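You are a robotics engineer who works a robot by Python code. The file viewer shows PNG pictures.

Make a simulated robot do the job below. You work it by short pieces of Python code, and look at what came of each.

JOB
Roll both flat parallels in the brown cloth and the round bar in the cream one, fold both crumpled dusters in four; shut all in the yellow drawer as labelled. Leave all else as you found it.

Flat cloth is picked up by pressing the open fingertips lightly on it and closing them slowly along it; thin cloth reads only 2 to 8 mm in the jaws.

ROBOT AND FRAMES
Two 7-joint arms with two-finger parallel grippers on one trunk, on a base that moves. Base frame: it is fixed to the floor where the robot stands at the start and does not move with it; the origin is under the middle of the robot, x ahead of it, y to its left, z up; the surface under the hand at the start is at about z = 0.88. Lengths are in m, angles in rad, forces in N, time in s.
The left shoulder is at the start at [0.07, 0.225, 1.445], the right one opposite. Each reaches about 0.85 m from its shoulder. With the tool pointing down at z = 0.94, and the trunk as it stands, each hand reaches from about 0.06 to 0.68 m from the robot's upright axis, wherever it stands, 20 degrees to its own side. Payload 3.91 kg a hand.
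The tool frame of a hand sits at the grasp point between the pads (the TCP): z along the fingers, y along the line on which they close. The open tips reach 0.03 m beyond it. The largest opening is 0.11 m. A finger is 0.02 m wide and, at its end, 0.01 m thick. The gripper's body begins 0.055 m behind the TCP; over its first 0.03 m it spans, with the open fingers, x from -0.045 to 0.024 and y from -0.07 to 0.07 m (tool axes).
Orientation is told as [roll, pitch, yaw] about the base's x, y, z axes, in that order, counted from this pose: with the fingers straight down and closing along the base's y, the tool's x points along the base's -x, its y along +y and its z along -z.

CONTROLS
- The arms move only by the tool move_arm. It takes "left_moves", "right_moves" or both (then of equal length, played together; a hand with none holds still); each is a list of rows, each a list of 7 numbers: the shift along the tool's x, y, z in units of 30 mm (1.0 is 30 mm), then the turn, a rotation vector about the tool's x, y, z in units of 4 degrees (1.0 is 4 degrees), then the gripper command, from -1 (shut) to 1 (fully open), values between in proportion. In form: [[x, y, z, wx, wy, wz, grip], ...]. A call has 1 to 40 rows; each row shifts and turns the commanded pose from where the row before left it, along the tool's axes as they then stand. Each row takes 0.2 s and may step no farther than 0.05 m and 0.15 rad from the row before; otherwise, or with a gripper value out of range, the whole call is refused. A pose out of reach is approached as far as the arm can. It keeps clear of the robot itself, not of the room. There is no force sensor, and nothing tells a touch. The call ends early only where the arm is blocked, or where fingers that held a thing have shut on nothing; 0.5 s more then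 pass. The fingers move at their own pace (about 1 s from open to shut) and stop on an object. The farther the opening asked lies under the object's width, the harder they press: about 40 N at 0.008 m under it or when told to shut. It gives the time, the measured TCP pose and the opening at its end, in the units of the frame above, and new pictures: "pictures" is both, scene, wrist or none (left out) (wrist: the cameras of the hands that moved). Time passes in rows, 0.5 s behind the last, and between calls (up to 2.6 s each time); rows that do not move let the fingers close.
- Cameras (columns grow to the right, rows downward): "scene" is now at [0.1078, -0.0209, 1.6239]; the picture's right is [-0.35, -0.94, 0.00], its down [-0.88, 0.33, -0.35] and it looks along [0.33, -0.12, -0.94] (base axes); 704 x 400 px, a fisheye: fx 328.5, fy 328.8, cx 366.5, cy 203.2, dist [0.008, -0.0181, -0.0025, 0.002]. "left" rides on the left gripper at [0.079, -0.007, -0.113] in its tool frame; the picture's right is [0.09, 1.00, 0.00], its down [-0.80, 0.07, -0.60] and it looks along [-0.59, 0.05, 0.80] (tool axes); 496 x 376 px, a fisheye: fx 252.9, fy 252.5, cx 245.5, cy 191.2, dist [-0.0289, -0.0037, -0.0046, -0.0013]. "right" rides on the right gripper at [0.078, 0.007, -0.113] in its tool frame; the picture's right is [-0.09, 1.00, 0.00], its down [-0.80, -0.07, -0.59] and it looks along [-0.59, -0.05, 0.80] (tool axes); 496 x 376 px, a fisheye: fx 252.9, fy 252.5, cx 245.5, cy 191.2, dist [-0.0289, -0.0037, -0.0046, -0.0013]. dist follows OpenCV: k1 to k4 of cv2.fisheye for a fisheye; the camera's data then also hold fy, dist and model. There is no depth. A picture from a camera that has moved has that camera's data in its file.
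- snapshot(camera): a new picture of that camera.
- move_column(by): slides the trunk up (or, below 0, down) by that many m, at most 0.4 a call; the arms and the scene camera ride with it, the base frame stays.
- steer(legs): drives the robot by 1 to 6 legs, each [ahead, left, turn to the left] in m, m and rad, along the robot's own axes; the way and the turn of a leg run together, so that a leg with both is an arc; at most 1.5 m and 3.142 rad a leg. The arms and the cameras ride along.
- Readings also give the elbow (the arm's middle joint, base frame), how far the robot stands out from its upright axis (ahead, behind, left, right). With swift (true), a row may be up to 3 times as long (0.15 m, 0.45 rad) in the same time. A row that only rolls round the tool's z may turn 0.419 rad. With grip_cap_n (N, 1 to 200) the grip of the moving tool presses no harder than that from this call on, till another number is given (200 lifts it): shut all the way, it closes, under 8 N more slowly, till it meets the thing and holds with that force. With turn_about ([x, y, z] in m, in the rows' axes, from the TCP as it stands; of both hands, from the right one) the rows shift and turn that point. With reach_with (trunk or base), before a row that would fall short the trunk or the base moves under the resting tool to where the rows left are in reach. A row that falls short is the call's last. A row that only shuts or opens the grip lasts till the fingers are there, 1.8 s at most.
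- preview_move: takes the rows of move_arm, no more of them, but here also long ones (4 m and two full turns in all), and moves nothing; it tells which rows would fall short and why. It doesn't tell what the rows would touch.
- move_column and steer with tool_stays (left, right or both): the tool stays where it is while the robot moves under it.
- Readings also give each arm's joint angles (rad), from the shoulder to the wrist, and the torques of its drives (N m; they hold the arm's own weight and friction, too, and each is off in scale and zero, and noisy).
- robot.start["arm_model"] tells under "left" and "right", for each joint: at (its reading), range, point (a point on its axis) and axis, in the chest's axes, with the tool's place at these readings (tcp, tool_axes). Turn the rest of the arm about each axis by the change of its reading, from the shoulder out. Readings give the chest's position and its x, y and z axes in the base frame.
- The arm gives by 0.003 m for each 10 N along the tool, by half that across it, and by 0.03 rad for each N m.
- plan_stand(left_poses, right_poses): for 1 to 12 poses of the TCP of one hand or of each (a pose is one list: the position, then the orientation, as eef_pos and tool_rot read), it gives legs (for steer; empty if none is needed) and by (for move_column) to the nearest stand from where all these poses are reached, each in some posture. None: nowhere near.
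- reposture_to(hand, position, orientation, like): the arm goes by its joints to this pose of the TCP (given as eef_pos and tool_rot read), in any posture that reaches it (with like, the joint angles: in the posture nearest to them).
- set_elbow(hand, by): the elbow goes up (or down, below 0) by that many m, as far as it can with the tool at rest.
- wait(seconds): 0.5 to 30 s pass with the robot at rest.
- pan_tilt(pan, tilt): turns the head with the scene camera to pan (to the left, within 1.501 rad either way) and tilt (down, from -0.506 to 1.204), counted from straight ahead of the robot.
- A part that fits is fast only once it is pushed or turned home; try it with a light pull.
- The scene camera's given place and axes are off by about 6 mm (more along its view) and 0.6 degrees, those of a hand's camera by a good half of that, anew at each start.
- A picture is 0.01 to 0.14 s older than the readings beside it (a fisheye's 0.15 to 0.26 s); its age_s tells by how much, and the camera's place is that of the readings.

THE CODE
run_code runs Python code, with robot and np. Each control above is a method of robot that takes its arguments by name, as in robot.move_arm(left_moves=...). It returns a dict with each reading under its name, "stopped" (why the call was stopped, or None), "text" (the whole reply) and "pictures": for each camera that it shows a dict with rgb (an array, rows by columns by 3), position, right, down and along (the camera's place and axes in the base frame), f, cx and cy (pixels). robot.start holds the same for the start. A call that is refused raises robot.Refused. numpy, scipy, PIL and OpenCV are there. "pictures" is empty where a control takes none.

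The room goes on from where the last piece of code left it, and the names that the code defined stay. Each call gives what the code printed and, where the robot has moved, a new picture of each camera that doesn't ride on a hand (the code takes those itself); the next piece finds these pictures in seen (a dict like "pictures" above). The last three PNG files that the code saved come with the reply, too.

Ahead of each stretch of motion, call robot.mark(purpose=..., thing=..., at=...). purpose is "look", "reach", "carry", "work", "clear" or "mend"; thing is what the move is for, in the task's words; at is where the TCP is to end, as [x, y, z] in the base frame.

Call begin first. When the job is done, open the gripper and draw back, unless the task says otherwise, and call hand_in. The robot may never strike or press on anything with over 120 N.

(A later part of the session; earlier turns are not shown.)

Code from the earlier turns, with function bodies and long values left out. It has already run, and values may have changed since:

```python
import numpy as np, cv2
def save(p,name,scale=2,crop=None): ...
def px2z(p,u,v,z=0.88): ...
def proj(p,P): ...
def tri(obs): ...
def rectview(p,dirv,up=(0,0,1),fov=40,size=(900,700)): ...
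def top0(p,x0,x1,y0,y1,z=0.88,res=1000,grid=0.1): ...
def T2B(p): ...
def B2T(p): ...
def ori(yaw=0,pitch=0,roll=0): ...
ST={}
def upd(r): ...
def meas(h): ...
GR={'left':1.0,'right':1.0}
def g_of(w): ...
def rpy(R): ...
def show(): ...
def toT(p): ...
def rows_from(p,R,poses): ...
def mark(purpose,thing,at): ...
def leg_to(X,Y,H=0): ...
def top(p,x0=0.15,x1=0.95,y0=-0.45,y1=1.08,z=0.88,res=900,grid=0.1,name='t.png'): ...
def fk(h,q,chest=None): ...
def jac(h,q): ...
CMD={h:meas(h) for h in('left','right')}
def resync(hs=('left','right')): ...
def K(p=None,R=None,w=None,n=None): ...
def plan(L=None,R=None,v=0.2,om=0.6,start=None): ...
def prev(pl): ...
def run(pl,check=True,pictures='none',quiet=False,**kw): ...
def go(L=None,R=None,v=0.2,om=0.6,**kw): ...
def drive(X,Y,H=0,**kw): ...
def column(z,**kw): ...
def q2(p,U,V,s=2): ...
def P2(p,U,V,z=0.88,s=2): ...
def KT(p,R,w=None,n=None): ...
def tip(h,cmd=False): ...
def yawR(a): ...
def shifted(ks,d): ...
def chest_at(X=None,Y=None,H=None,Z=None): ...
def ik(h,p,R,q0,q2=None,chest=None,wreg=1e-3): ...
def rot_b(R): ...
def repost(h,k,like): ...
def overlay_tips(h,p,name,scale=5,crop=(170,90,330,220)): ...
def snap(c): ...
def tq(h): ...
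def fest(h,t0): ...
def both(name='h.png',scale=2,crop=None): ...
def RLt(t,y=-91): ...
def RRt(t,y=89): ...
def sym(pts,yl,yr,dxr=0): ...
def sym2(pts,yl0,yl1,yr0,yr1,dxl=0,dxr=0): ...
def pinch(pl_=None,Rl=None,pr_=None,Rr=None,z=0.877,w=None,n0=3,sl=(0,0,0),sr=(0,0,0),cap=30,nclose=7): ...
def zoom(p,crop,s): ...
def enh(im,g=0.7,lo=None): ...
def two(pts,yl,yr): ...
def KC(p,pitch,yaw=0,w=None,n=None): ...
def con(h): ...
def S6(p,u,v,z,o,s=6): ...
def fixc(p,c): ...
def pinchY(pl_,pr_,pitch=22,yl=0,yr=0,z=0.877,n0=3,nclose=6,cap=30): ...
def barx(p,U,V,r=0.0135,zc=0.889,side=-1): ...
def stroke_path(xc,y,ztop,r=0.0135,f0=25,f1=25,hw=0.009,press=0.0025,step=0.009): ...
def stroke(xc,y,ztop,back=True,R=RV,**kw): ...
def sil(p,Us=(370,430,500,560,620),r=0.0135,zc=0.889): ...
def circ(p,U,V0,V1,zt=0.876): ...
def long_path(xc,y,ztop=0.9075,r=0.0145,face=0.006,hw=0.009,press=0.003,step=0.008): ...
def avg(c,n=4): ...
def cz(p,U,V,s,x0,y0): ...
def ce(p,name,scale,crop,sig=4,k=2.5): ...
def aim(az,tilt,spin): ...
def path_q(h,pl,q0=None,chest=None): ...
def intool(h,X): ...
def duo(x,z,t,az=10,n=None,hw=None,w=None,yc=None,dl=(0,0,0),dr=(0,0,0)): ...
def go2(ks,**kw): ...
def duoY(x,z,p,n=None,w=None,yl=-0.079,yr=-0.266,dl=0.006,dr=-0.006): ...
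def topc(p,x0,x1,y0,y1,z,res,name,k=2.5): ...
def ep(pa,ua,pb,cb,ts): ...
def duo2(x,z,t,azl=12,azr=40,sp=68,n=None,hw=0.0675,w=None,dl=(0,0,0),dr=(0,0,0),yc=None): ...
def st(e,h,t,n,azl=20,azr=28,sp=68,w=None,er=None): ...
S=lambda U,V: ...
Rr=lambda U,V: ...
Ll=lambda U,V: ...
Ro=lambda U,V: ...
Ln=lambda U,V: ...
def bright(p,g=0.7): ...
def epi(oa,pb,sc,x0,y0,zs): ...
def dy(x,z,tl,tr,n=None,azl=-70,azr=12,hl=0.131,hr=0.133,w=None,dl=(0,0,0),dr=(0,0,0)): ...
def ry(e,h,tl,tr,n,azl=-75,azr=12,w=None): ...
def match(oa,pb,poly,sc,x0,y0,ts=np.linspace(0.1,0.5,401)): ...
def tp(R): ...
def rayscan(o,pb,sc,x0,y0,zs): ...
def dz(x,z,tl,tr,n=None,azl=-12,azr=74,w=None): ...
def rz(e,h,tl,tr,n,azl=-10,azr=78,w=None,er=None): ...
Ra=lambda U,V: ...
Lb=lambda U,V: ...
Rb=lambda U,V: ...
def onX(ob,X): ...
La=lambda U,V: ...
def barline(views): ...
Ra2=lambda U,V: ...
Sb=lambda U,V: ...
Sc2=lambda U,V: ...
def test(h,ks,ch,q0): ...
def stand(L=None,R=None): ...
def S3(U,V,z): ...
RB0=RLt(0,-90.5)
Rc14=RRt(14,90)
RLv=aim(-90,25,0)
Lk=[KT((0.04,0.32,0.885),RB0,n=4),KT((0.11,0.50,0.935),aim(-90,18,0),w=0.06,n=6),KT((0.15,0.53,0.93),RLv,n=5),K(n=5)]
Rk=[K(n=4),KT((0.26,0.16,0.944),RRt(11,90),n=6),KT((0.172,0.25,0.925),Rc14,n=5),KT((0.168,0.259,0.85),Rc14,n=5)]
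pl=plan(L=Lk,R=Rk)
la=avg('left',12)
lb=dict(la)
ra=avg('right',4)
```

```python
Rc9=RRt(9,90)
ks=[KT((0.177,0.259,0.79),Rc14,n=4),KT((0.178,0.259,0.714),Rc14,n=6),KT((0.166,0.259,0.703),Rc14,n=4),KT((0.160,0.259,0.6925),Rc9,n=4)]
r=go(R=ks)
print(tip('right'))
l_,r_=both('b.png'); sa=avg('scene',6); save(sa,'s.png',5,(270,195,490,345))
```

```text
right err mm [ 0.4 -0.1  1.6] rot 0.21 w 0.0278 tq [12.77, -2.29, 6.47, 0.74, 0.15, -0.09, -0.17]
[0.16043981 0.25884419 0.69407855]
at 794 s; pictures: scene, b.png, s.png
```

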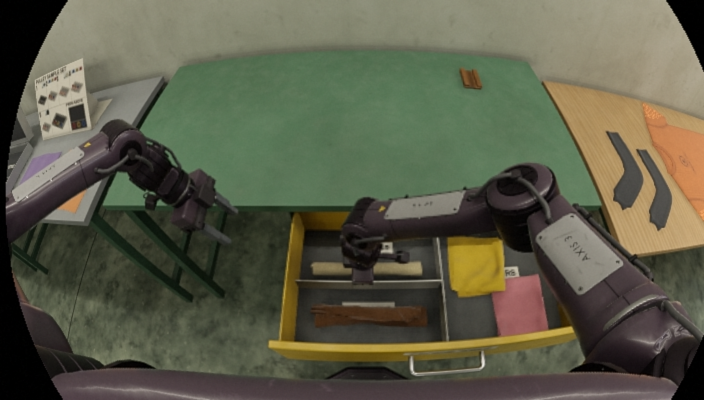

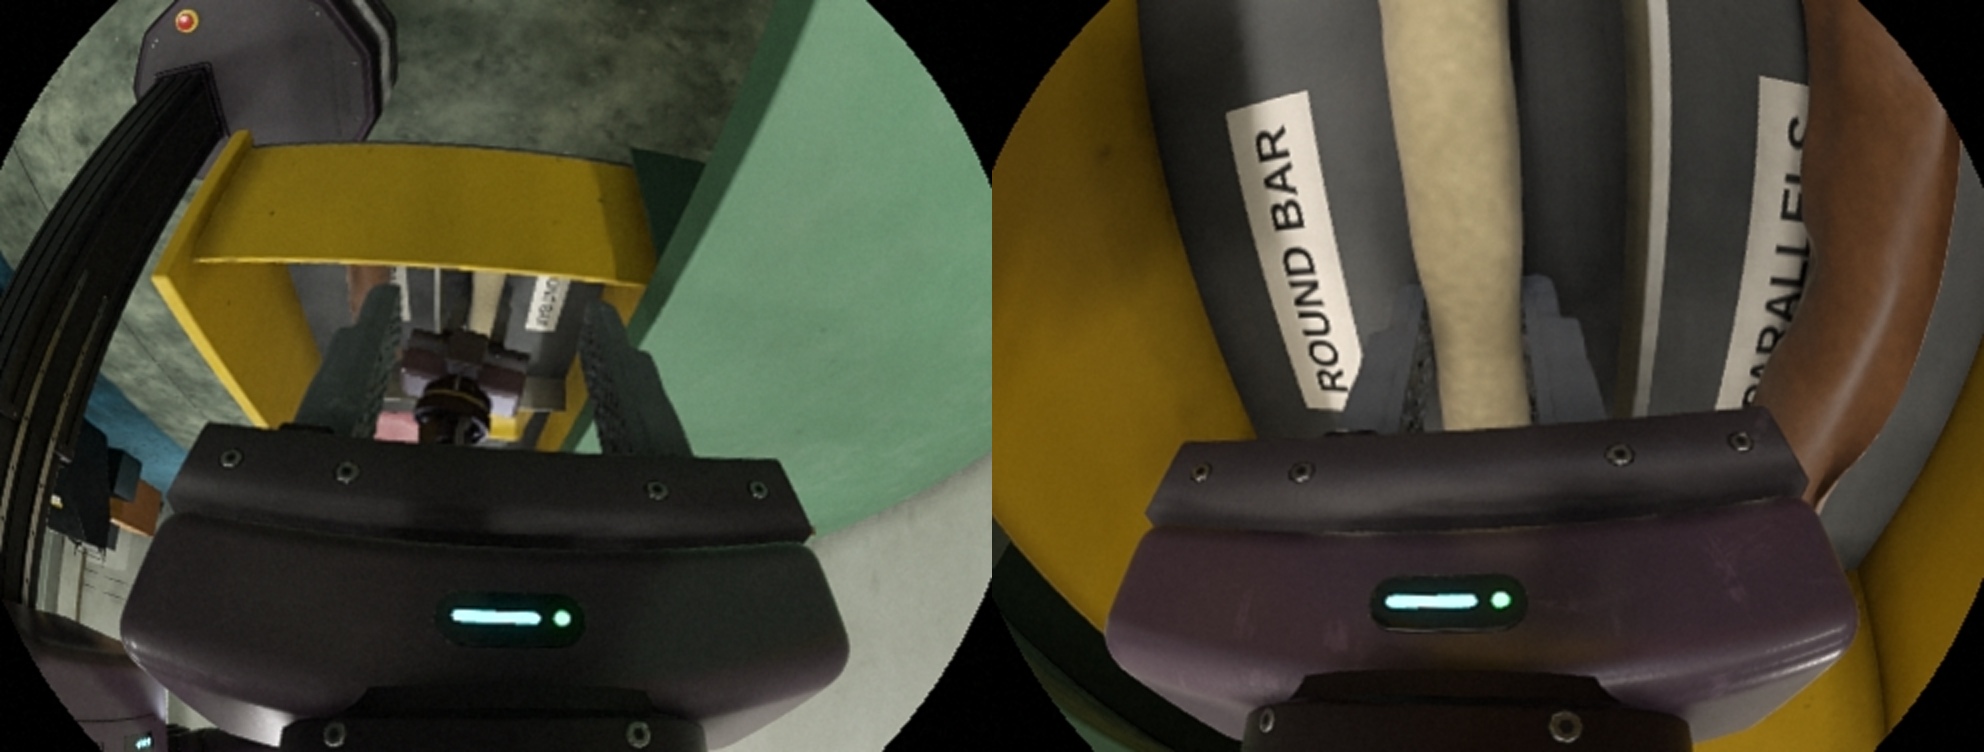

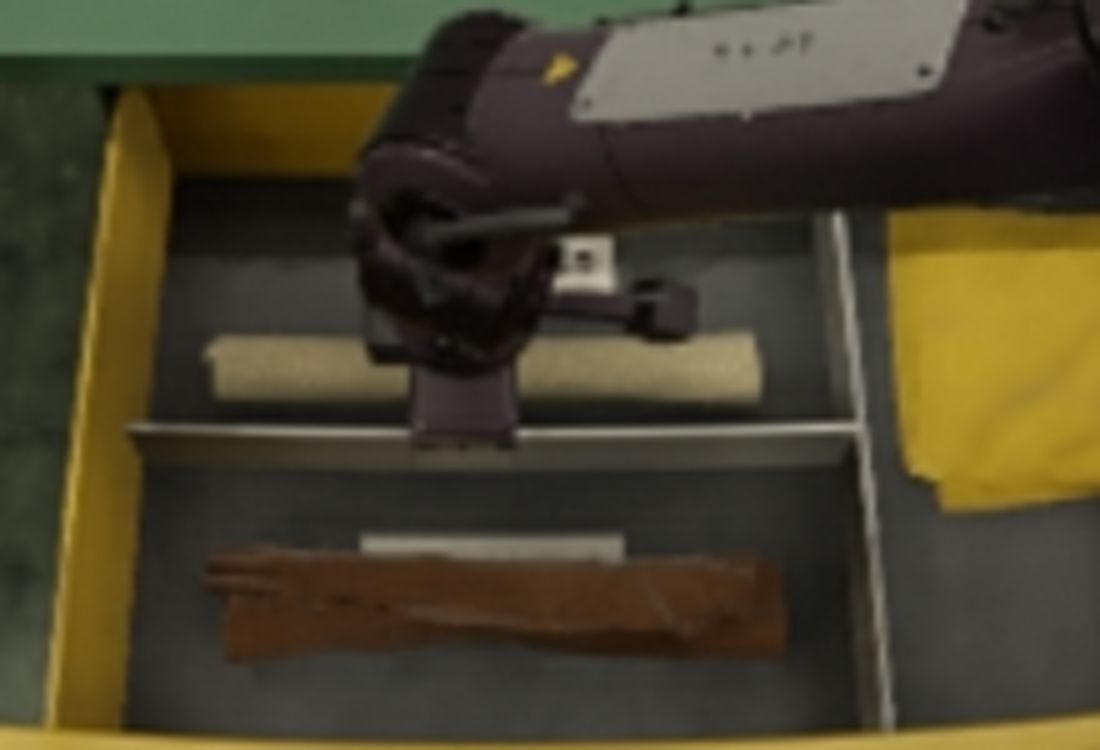

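```python
mark('clear','cream roll (round bar)',(0.14,0.25,0.93))
r=go(R=[KT((0.1603,0.259,0.6935),Rc9,w=0.031,n=3),KT((0.1615,0.259,0.696),Rc9,w=0.043,n=5),K(n=2)])
r1=avg('right',3); save(r1,'r.png',3,(100,0,400,230))
```

```text
right err mm [ 0.5 -0.1  0.5] rot 0.17 w 0.0426 tq [12.59, -2.48, 6.04, 0.16, 0.15, -0.08, -0.11]
at 797 s; pictures: scene, r.png
```

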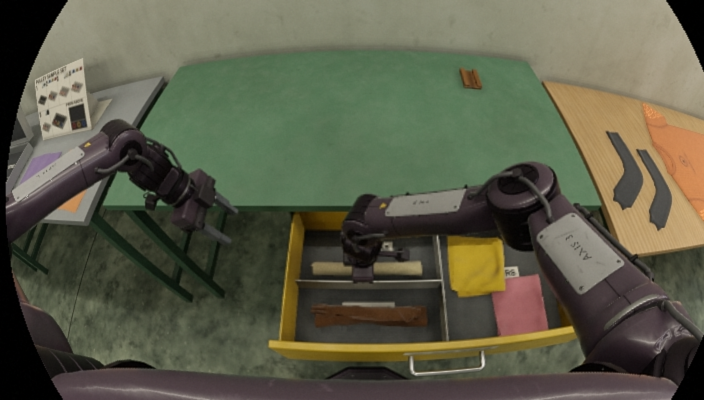

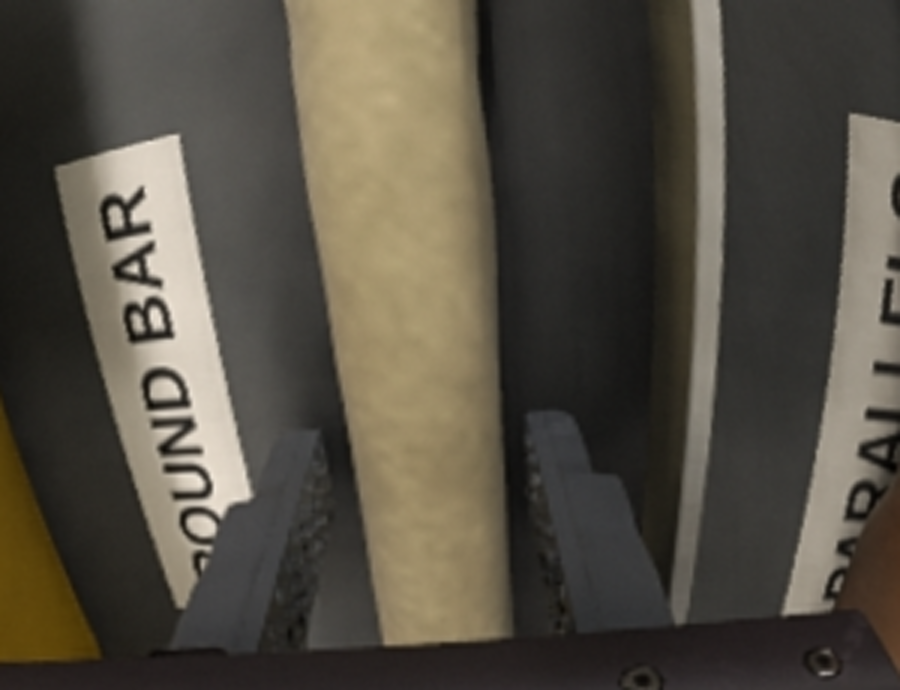

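```python
r=go(R=[KT((0.1595,0.259,0.735),Rc9,n=4),KT((0.152,0.259,0.82),Rc9,n=4),KT((0.10,0.16,0.92),RRt(15,90),n=5)])
l_,r_=both('b.png'); sa=avg('scene',8); save(sa,'s.png',4,(255,195,610,385))
```

```text
right err mm [-0.9 -1.2 -0.3] rot 0.2 w 0.0426 tq [10.73, 0.29, 7.62, 0.47, 0.12, -0.25, -0.15]
at 800 s; pictures: scene, b.png, s.png
```

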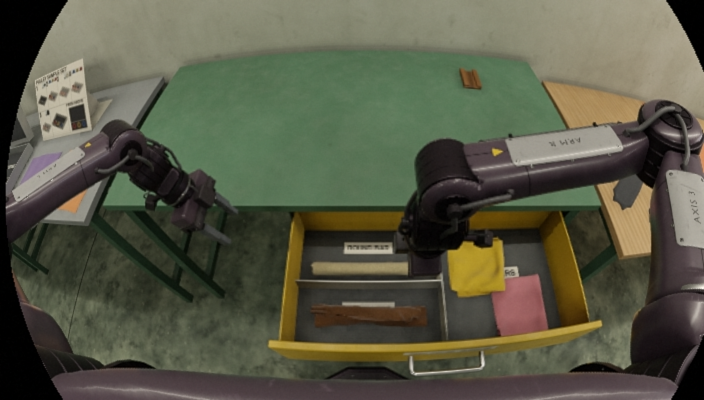

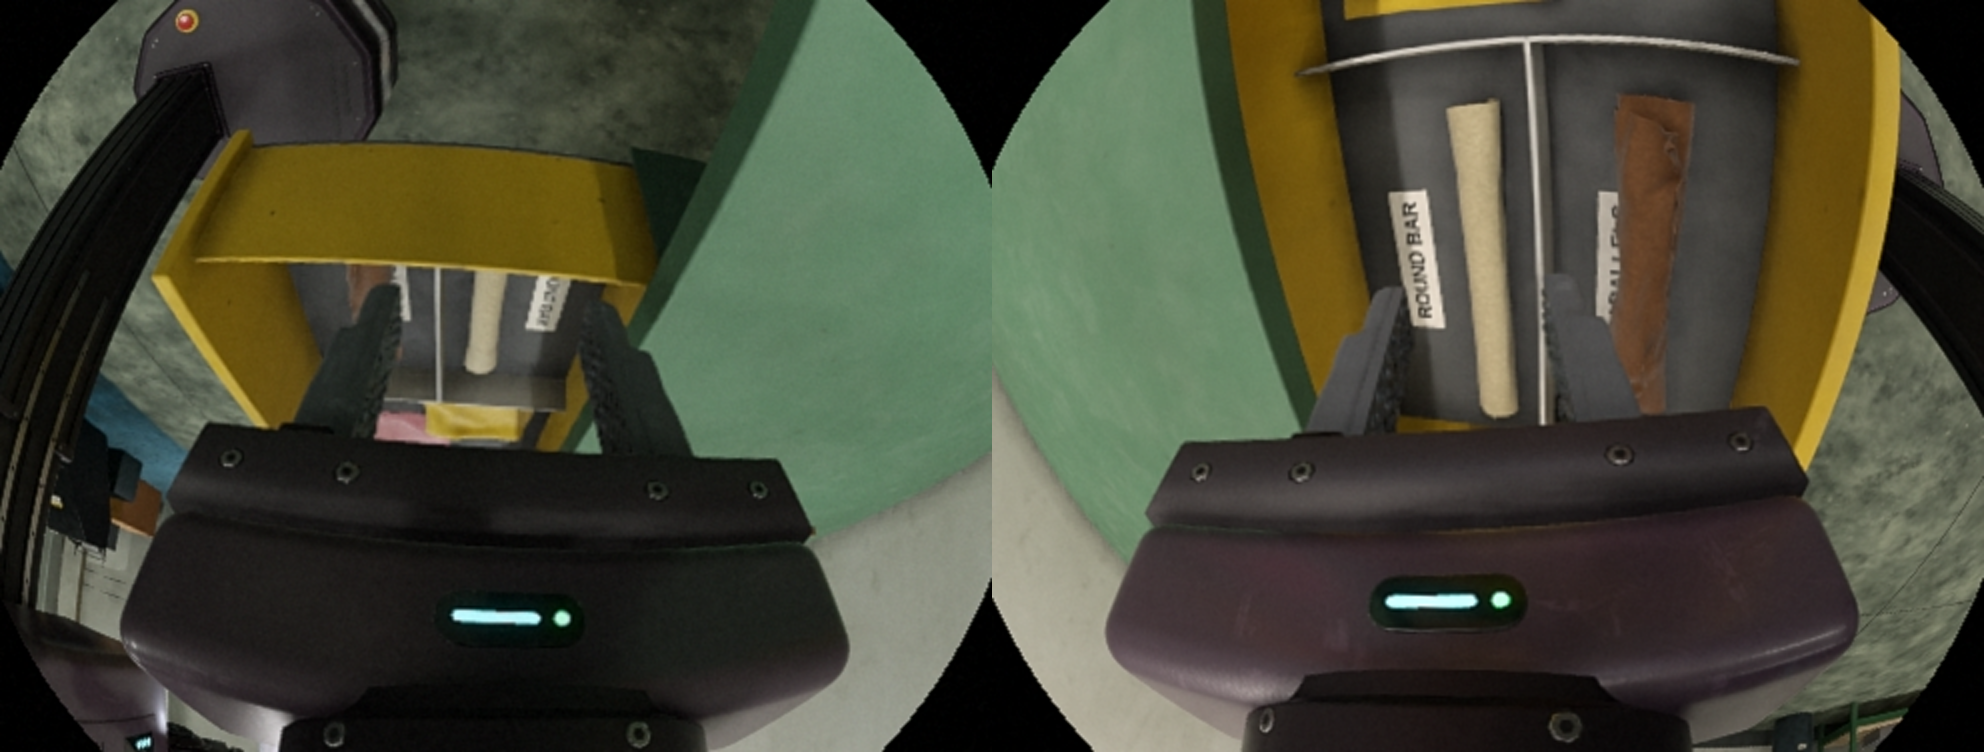

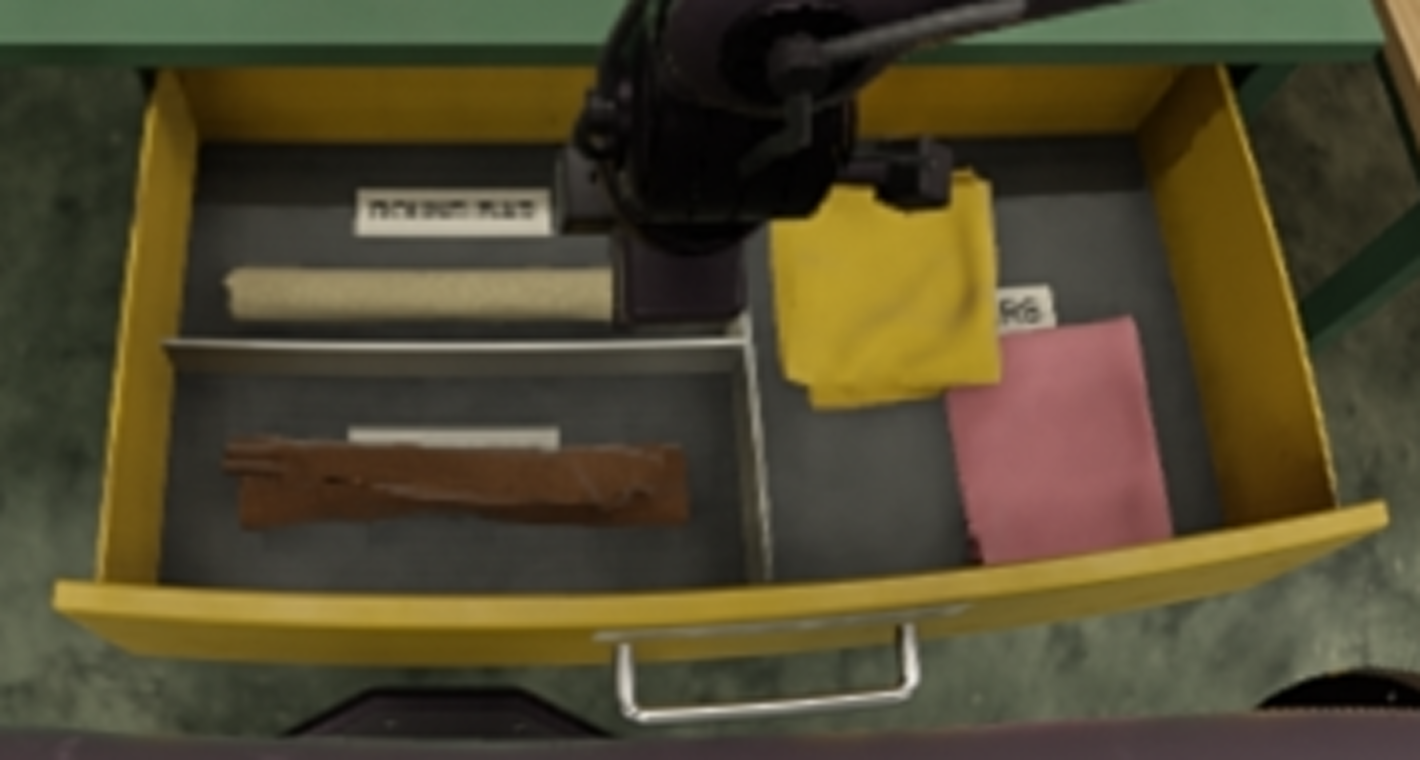

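```python
def S4(U,V,z): return np.round(px2z(*cz(sa,U,V,4,255,195),z),4)
print('bar',S4(650,718,0.765),S4(770,708,0.765),S4(895,696,0.765),'posts',S4(624,670,0.765),S4(910,650,0.765))
print('panel top outer',S4(60,610,0.85),S4(760,612,0.85),S4(1385,523,0.85),'table edge',S4(400,43,0.877),S4(1000,43,0.877))
ra=avg('right',4); print('panel top (right cam)',P2(ra,1866-992,200,0.85),P2(ra,1890-992,200,0.85),'table edge',P2(ra,1222-992,200,0.877))
show()
bar=np.array([-0.109,0.080,0.765])
for t in (35,42,50):
    RHr=aim(0,t,90); g=bar+0.013*RHr[:,2]
    ks=[KT((-0.08,0.09,0.93),aim(0,t*0.7,90),w=0.036),KT(g-0.06*RHr[:,2]+[0,0,0.02],RHr),KT(g,RHr),KT(g+[0.32,0,0],RHr)]
    pl=plan(R=ks,v=0.2); print(t,len(pl['right']),prev(pl))
    pl=plan(R=ks[:3],v=0.2); q,e=path_q('right',pl); print(q,e,np.round(fk('right',q)[2][[3,5]],2))
```

```text
bar [-0.1239  0.1449  0.765 ] [-0.1229  0.0788  0.765 ] [-0.1233  0.0069  0.765 ] posts [-0.0963  0.158   0.765 ] [-0.0977 -0.0044  0.765 ]
panel top outer [-0.0814  0.4426  0.85  ] [-0.08    0.1011  0.85  ] [-0.082  -0.2878  0.85  ] table edge [0.2332 0.2789 0.877 ] [ 0.2325 -0.0764  0.877 ]
panel top (right cam) [-0.0584  0.127   0.85  ] [-0.072   0.1242  0.85  ] table edge [0.2352 0.1262 0.877 ]
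left [0.1501 0.5431 0.9574] rpy [  0.1 -25.  -90.1] w 0.0593 q [1.689, 1.211, -2.033, 1.752, -0.986, 0.351, 0.567] elb [-0.11  0.75  1.3 ]
right [0.0913 0.1588 0.9487] rpy [-15.1   0.2  90.1] w 0.0426 q [1.62, 0.541, -1.96, 2.119, -1.23, -0.417, 1.541] elb [ 0.04 -0.11  1.3 ]
t 800.4 robot [-0.301  0.253] 0.003 chest z 1.2977 stopped None
35 21 right hand would fall short: row 4, 5, 6, 7, 8, 9 (row 4: joint 4, 5 at its end (1 is at the shoulder); short by 0.027 m and 0.017 rad; another posture of the arm reaches the last pose; with reach_with the robot looks for a place from which the rows are in reach)
[ 0.95  0.26 -2.57  2.   -1.34 -1.59  2.29] 0.001 [[-0.   -0.04  1.11]
 [-0.23  0.08  0.94]]
42 21 right hand would fall short: row 4, 5, 6, 7, 8, 9, 10 (row 4: joint 4, 5 at its end (1 is at the shoulder); short by 0.031 m and 0.035 rad; another posture of the arm reaches the last pose; with reach_with the robot looks for a place from which the rows are in reach)
[ 0.89  0.31 -2.57  1.96 -1.12 -1.76  2.06] 0.0 [[-0.02 -0.05  1.1 ]
 [-0.25  0.08  0.92]]
50 21 right hand would fall short: row 4, 5, 6, 7, 8, 9, 10 (row 4: joint 4, 5 at its end (1 is at the shoulder); short by 0.033 m and 0.052 rad; another posture of the arm reaches the last pose; with reach_with the robot looks for a place from which the rows are in reach)
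[ 0.81  0.32 -2.57  1.88 -1.04 -1.93  2.  ] 0.0 [[-0.03 -0.06  1.09]
 [-0.27  0.08  0.9 ]]
at 800 s; pictures: scene
```

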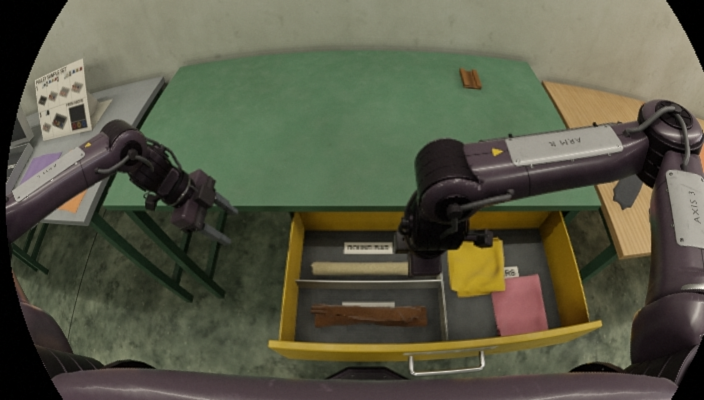

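```python
mark('reach','yellow drawer handle',(-0.128,0.078,0.775))
r=drive(-0.454,0.211); show()
RHr=aim(0,52,90); bar=np.array([-0.115,0.078,0.765]); g=bar+0.013*RHr[:,2]
ks=[KT((-0.15,0.09,0.87),aim(0,38,90),w=0.036),KT(g-0.05*RHr[:,2],RHr)]
pl=plan(R=ks+[KT(g,RHr),KT(g+[0.32,0,0],RHr)],v=0.2); print(len(pl['right']),prev(pl))
print(tip('right'),RHr[:,1])
```

```text
stopped None
left [-0.0045  0.5014  0.9576] rpy [  0.1 -25.  -90.1] w 0.0593 q [1.689, 1.21, -2.033, 1.752, -0.986, 0.351, 0.567] elb [-0.26  0.71  1.3 ]
right [-0.0631  0.117   0.9488] rpy [-15.2   0.2  90. ] w 0.0426 q [1.62, 0.541, -1.96, 2.115, -1.23, -0.417, 1.539] elb [-0.12 -0.15  1.3 ]
t 802.4 robot [-0.455  0.212] -0.002 chest z 1.2977 stopped None
18 right hand would fall short: row 4, 5, 6, 7 (row 4: the arm would meet the robot's body; short by 0.019 m and 0.087 rad; another posture of the arm reaches the last pose; with reach_with the robot looks for a place from which the rows are in reach)
[-0.05519374  0.11692944  0.91984736] [-0.61566148  0.         -0.78801075]
at 802 s; pictures: scene
```

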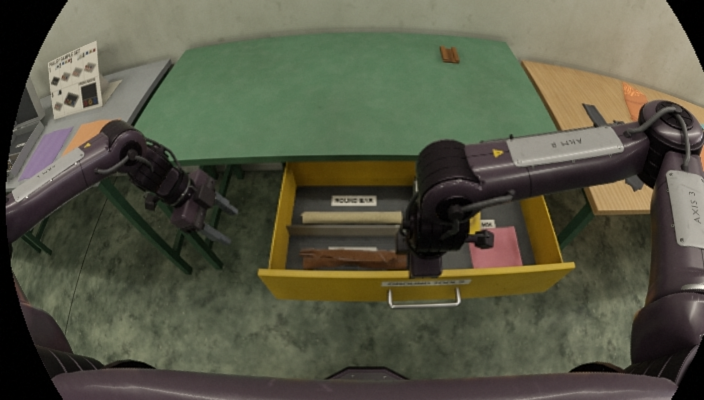

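```python
for t in (36,40,45):
    RHr=aim(0,t,90); g=bar+0.013*RHr[:,2]
    for Y in (0.078,0.05):
        gg=g.copy(); gg[1]=Y
        ks=[KT((-0.135,Y,0.87),aim(0,22,90),w=0.036),KT(gg-0.045*RHr[:,2],RHr)]
        pl=plan(R=ks+[KT(gg,RHr),KT(gg+[0.32,0,0],RHr)],v=0.2); print(t,Y,len(pl['right']),prev(pl)[:150])
```

```text
36 0.078 18 every row is in reach
36 0.05 19 every row is in reach
40 0.078 18 right hand would fall short: row 7, 8, 9 (row 7: joint 3 at its end (1 is at the shoulder); short by 0.025 m and 0.0 rad; another posture of the arm r
40 0.05 19 every row is in reach
45 0.078 19 right hand would fall short: row 8, 9, 10, 11, 12, 13, 14, 15, 16, 17, 18, 19 (row 8: joint 3 at its end (1 is at the shoulder); short by 0.012 m and 
45 0.05 20 right hand would fall short: row 6 (row 6: joint 3 at its end (1 is at the shoulder); short by 0.006 m and 0.035 rad; another posture of the arm reach
at 802 s; pictures: scene
```

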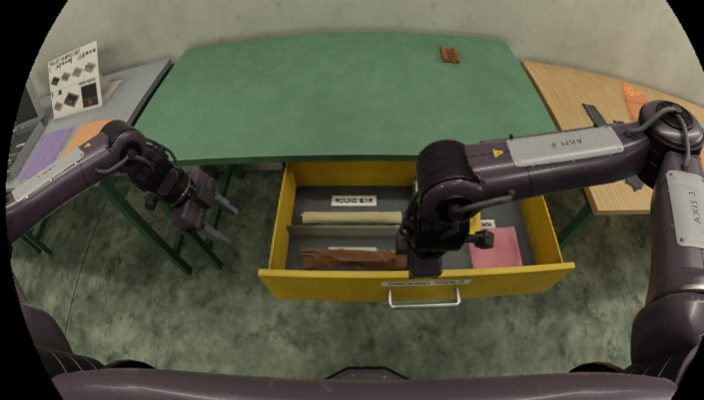

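```python
RHr=aim(0,36,90); g=bar+0.013*RHr[:,2]
r=go(R=[KT((-0.135,0.078,0.87),aim(0,22,90),w=0.032),KT(g-0.045*RHr[:,2],RHr)],v=0.2)
ra=avg('right',6); save(ra,'r.png',2); sa=avg('scene',6); save(sa,'s.png',4,(255,195,590,385))
uv=proj(ra,np.array([[-0.115,y,0.765] for y in (0.0,0.04,0.078,0.12,0.155)])); print(np.round((uv+.5)*2-.5))
```

```text
right err mm [1.4 2.1 0.2] rot 0.25 w 0.0317 tq [8.32, 0.87, 4.1, 4.69, 0.16, -0.43, -0.12]
[[464.  53.]
 [476. 164.]
 [487. 262.]
 [496. 355.]
 [502. 418.]]
at 805 s; pictures: scene, r.png, s.png
```

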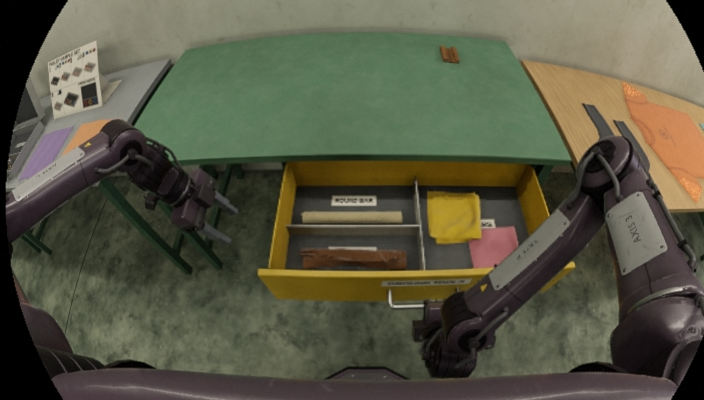

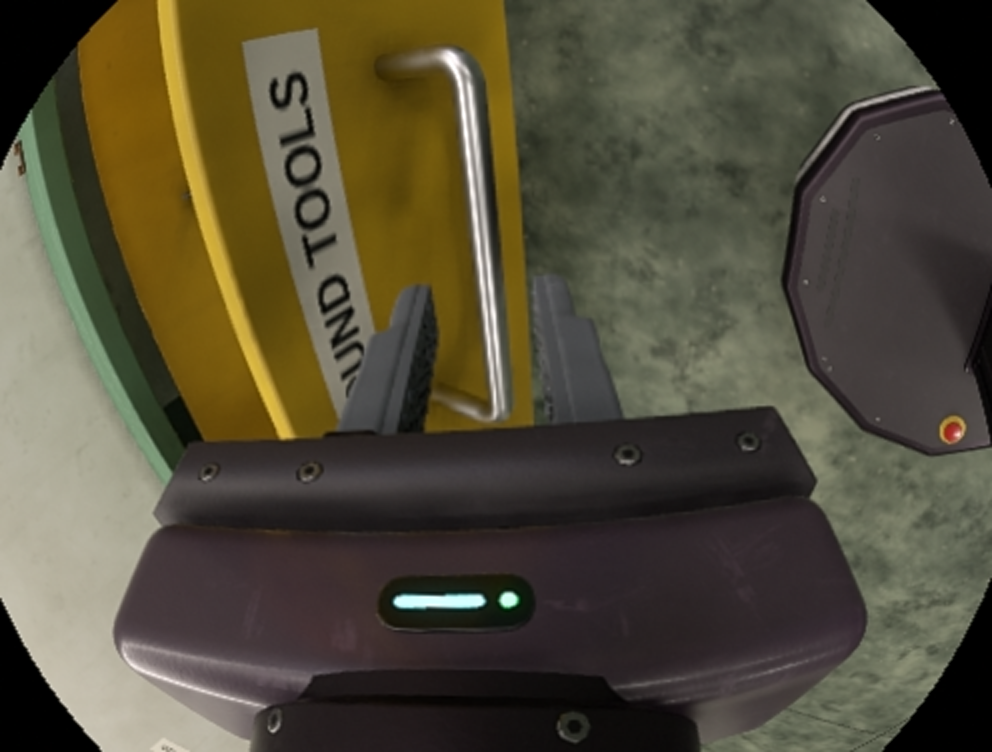

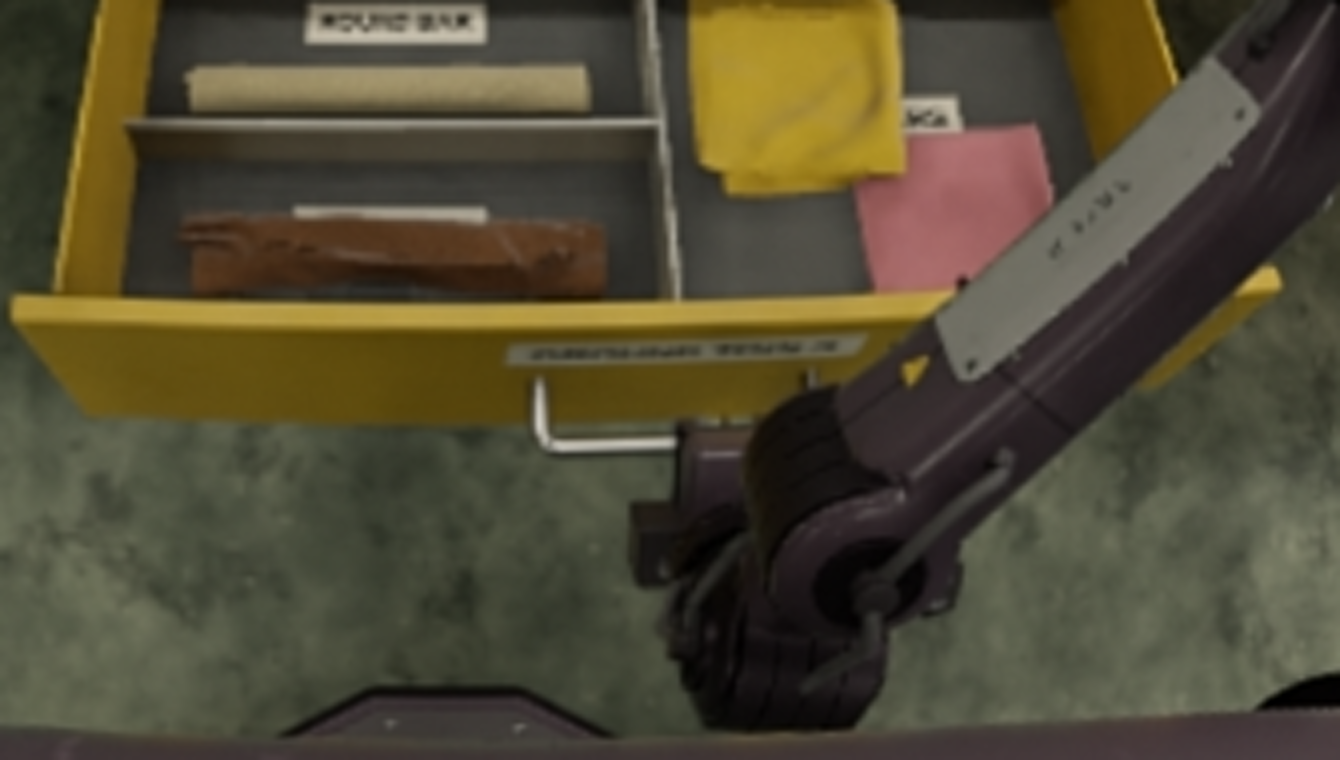

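```python
g=np.array([-0.1158,0.078,0.765])+0.013*RHr[:,2]
r=go(R=[KT(g,RHr,n=4),K(w=0.0,n=5)],grip_cap_n=35)
print(tip('right'),g)
def slide(d,n):
    p0,R0_=CMD['right']; s=np.arange(1,n+1)/n; s=s-np.sin(2*np.pi*s)/(2*np.pi)
    return run({'right':[(p0+np.array([d*x,0,0]),R0_,GR['right']) for x in s]})
if r and 0.006<ST['right_width']<0.018:
    mark('work','yellow drawer',g+[0.316,0,0]-0.03*RHr[:,2])
    r=slide(0.12,24)
sa=avg('scene',6); save(sa,'s.png',4,(255,150,590,340))
```

```text
right err mm [1.2 2.3 0.4] rot 0.36 w 0.0117 tq [8.33, 0.71, 3.32, 4.99, 0.37, -0.14, 0.03]
[-0.10690081  0.08015599  0.75499487] [-0.10815879  0.078       0.75448278]
right err mm [-2.4  1.7  0.4] rot 0.44 w 0.0117 tq [12.1, 1.17, 8.52, 1.69, 1.03, -0.6, -0.03]
at 813 s; pictures: scene, s.png
```

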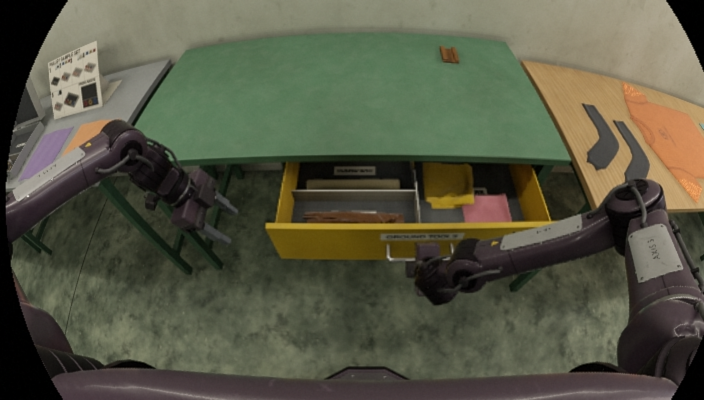

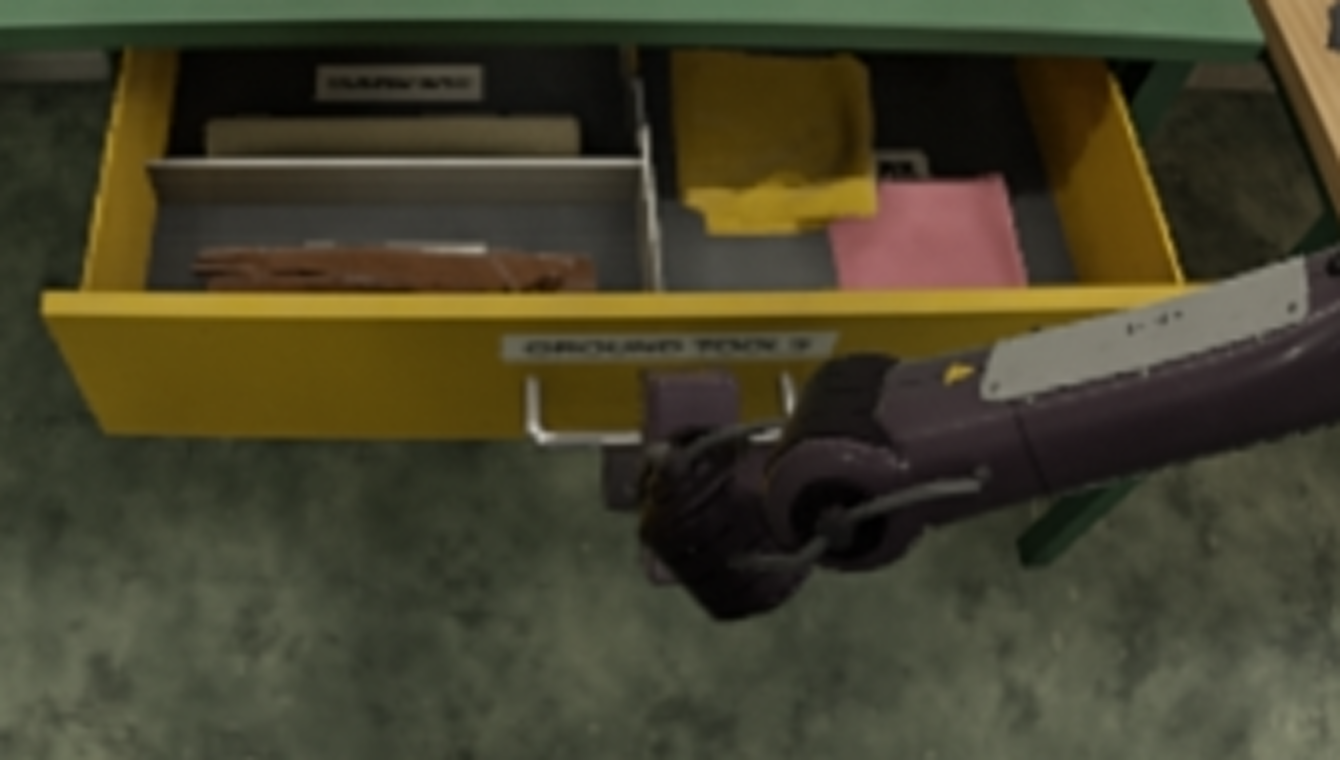

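```python
r=slide(0.196,32); print(tip('right'))
ra=avg('right',4); save(ra,'r.png',2)
```

```text
right err mm [0.  1.  0.4] rot 0.32 w 0.0117 tq [14.85, -0.89, 7.65, -0.6, 1.51, -0.06, -0.13]
[0.2078264  0.07890465 0.75488898]
at 819 s; pictures: scene, r.png
```

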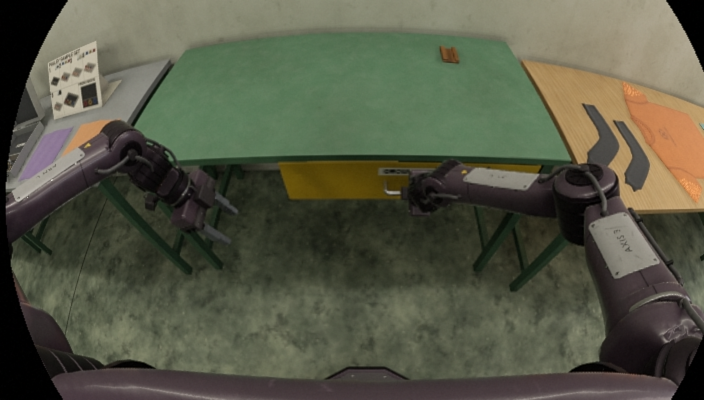

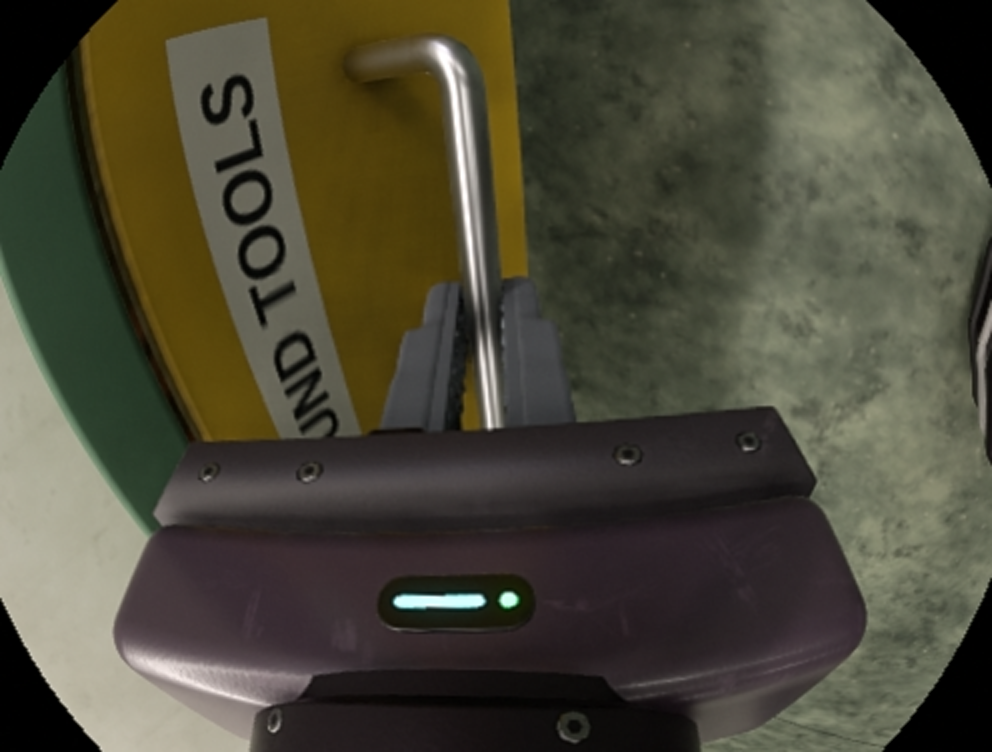

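```python
r=slide(0.005,4); print(tip('right'))
```

```text
right err mm [-4.1  1.   0.4] rot 0.35 w 0.0117 tq [17.28, -2.18, 9.4, -3.88, 2.44, -0.41, -0.19]
[0.20865586 0.07893718 0.75487141]
at 820 s; pictures: scene
```

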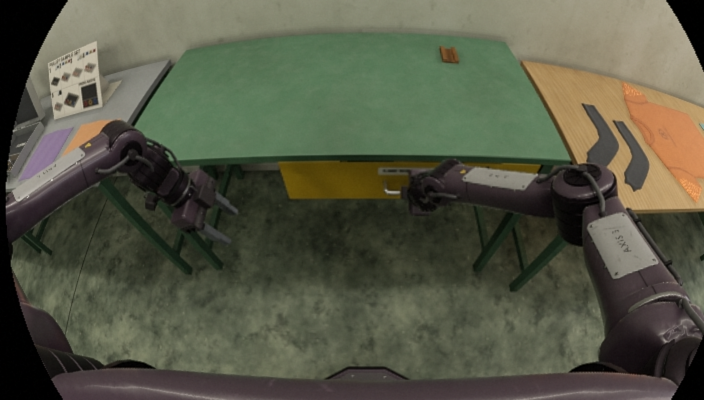

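```python
p=tip('right'); p[1]=0.078; p[2]=0.7545
mark('clear','yellow drawer',(0.02,0.0,0.93))
r=go(R=[KT(p+[0.0008,0,0],RHr,w=0.014,n=2),KT(p+[-0.0005,0,0],RHr,w=0.033,n=4),K(n=1),KT(p-0.055*RHr[:,2],RHr,n=4),KT((0.04,0.0,0.90),aim(0,30,90),w=0.06,n=6)])
show()
l_,r_=both('b.png'); sa=avg('scene',6); save(sa,'s.png',2)
```

```text
right err mm [1.5 2.9 0.2] rot 0.27 w 0.0598 tq [9.99, 0.8, 8.75, 1.65, 0.49, -0.34, -0.07]
left [-0.0032  0.5014  0.9568] rpy [  0.  -25.  -90.1] w 0.0593 q [1.688, 1.208, -2.035, 1.749, -0.983, 0.351, 0.565] elb [-0.26  0.71  1.3 ]
right [0.0265 0.0029 0.9262] rpy [-30.    0.1  90.2] w 0.0598 q [1.497, 0.983, -1.986, 2.032, -0.801, -0.667, 0.84] elb [-0.21 -0.25  1.28]
t 824.5 robot [-0.455  0.212] -0.002 chest z 1.2987 stopped None
at 825 s; pictures: scene, b.png, s.png
```

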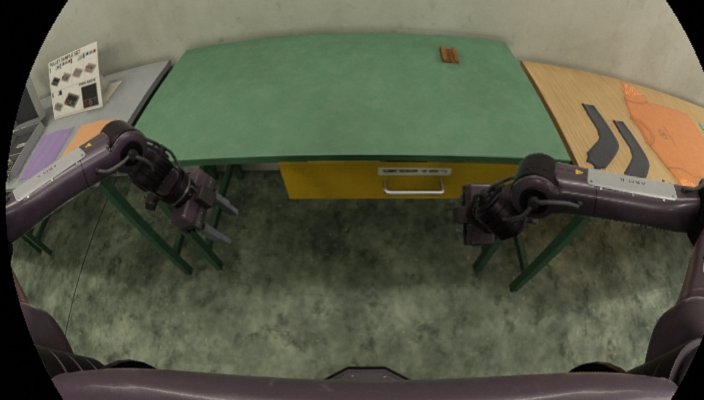

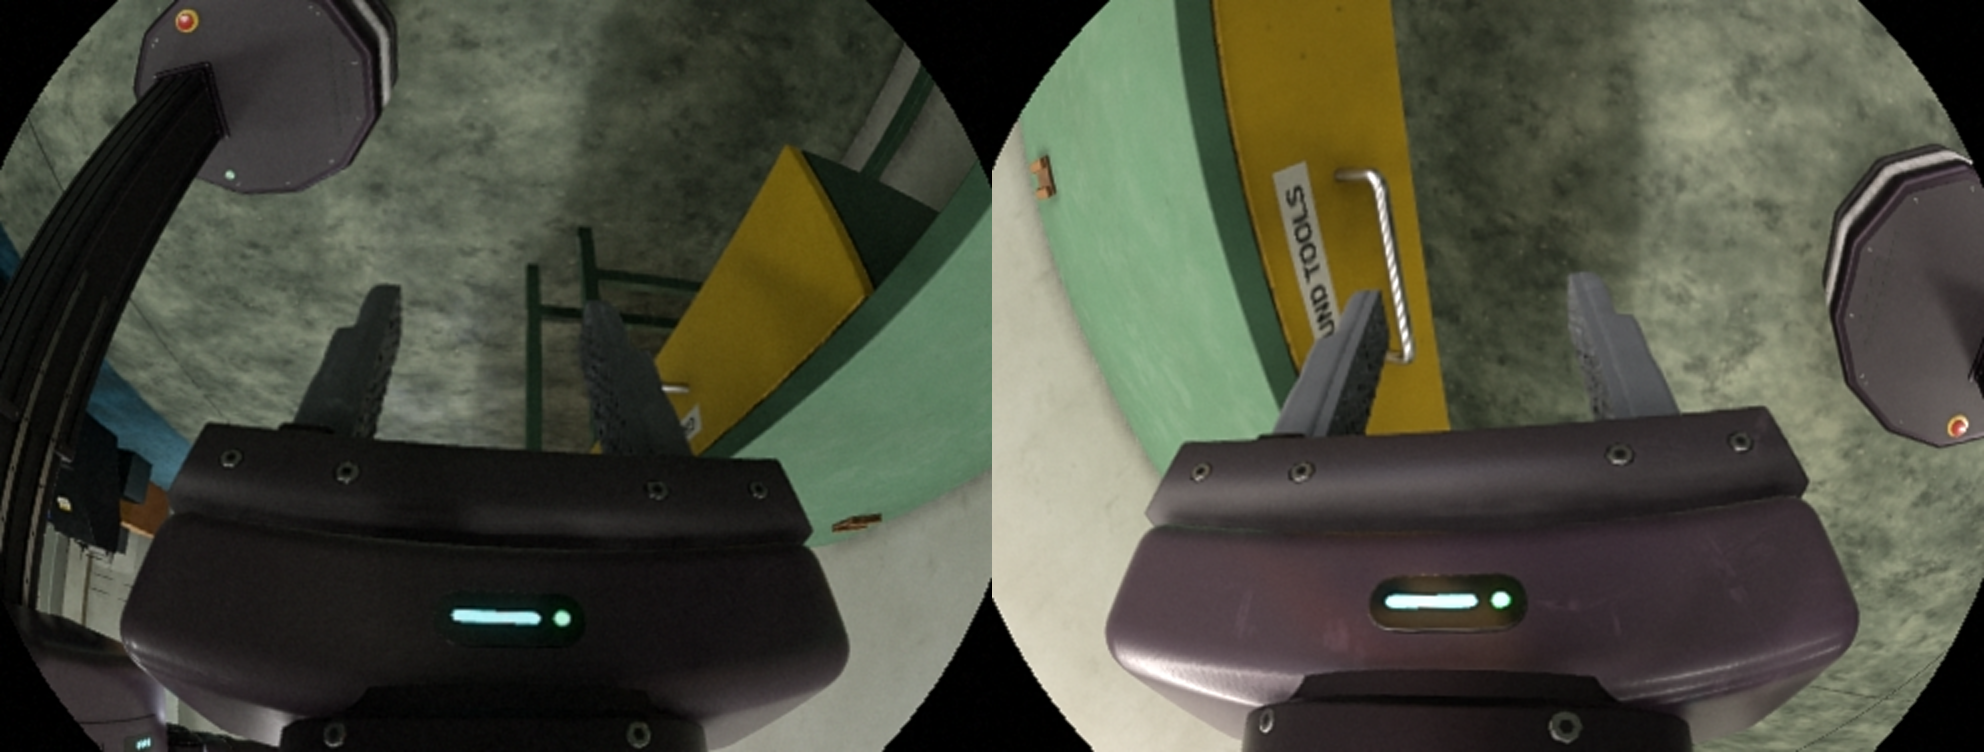

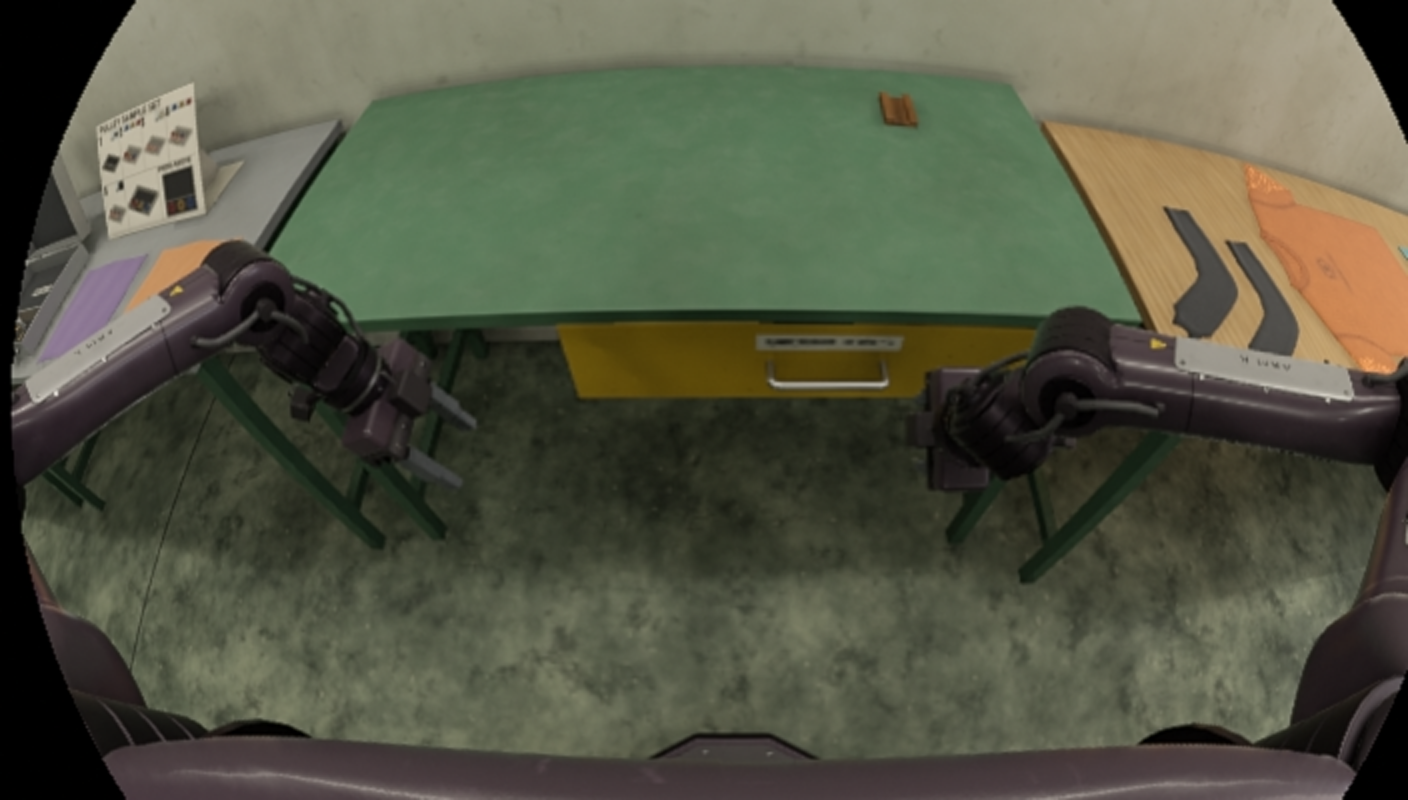

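```python
print('handle bar',P2(r_,1387-992,230,0.765),P2(r_,1403-992,320,0.765),'(shut: X about 0.201)')
print('scene bar',P2(sa,828,386,0.765))
print('bar rest',P2(sa,886,125,0.88),P2(sa,917,126,0.88))
save(l_,'l.png',6,(370,50,480,170))
```

```text
handle bar [0.1956 0.0403 0.765 ] [0.1956 0.1152 0.765 ] (shut: X about 0.201)
scene bar [0.1943 0.0807 0.765 ]
bar rest [ 0.6809 -0.0604  0.88  ] [ 0.6853 -0.1187  0.88  ]
at 825 s; pictures: l.png
```

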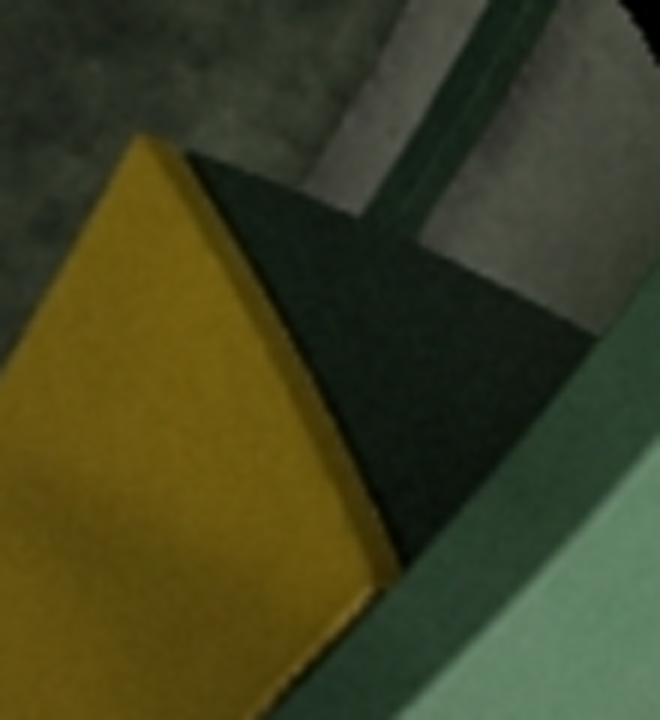

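Request:
hand_in()

```text
Handed in.
```

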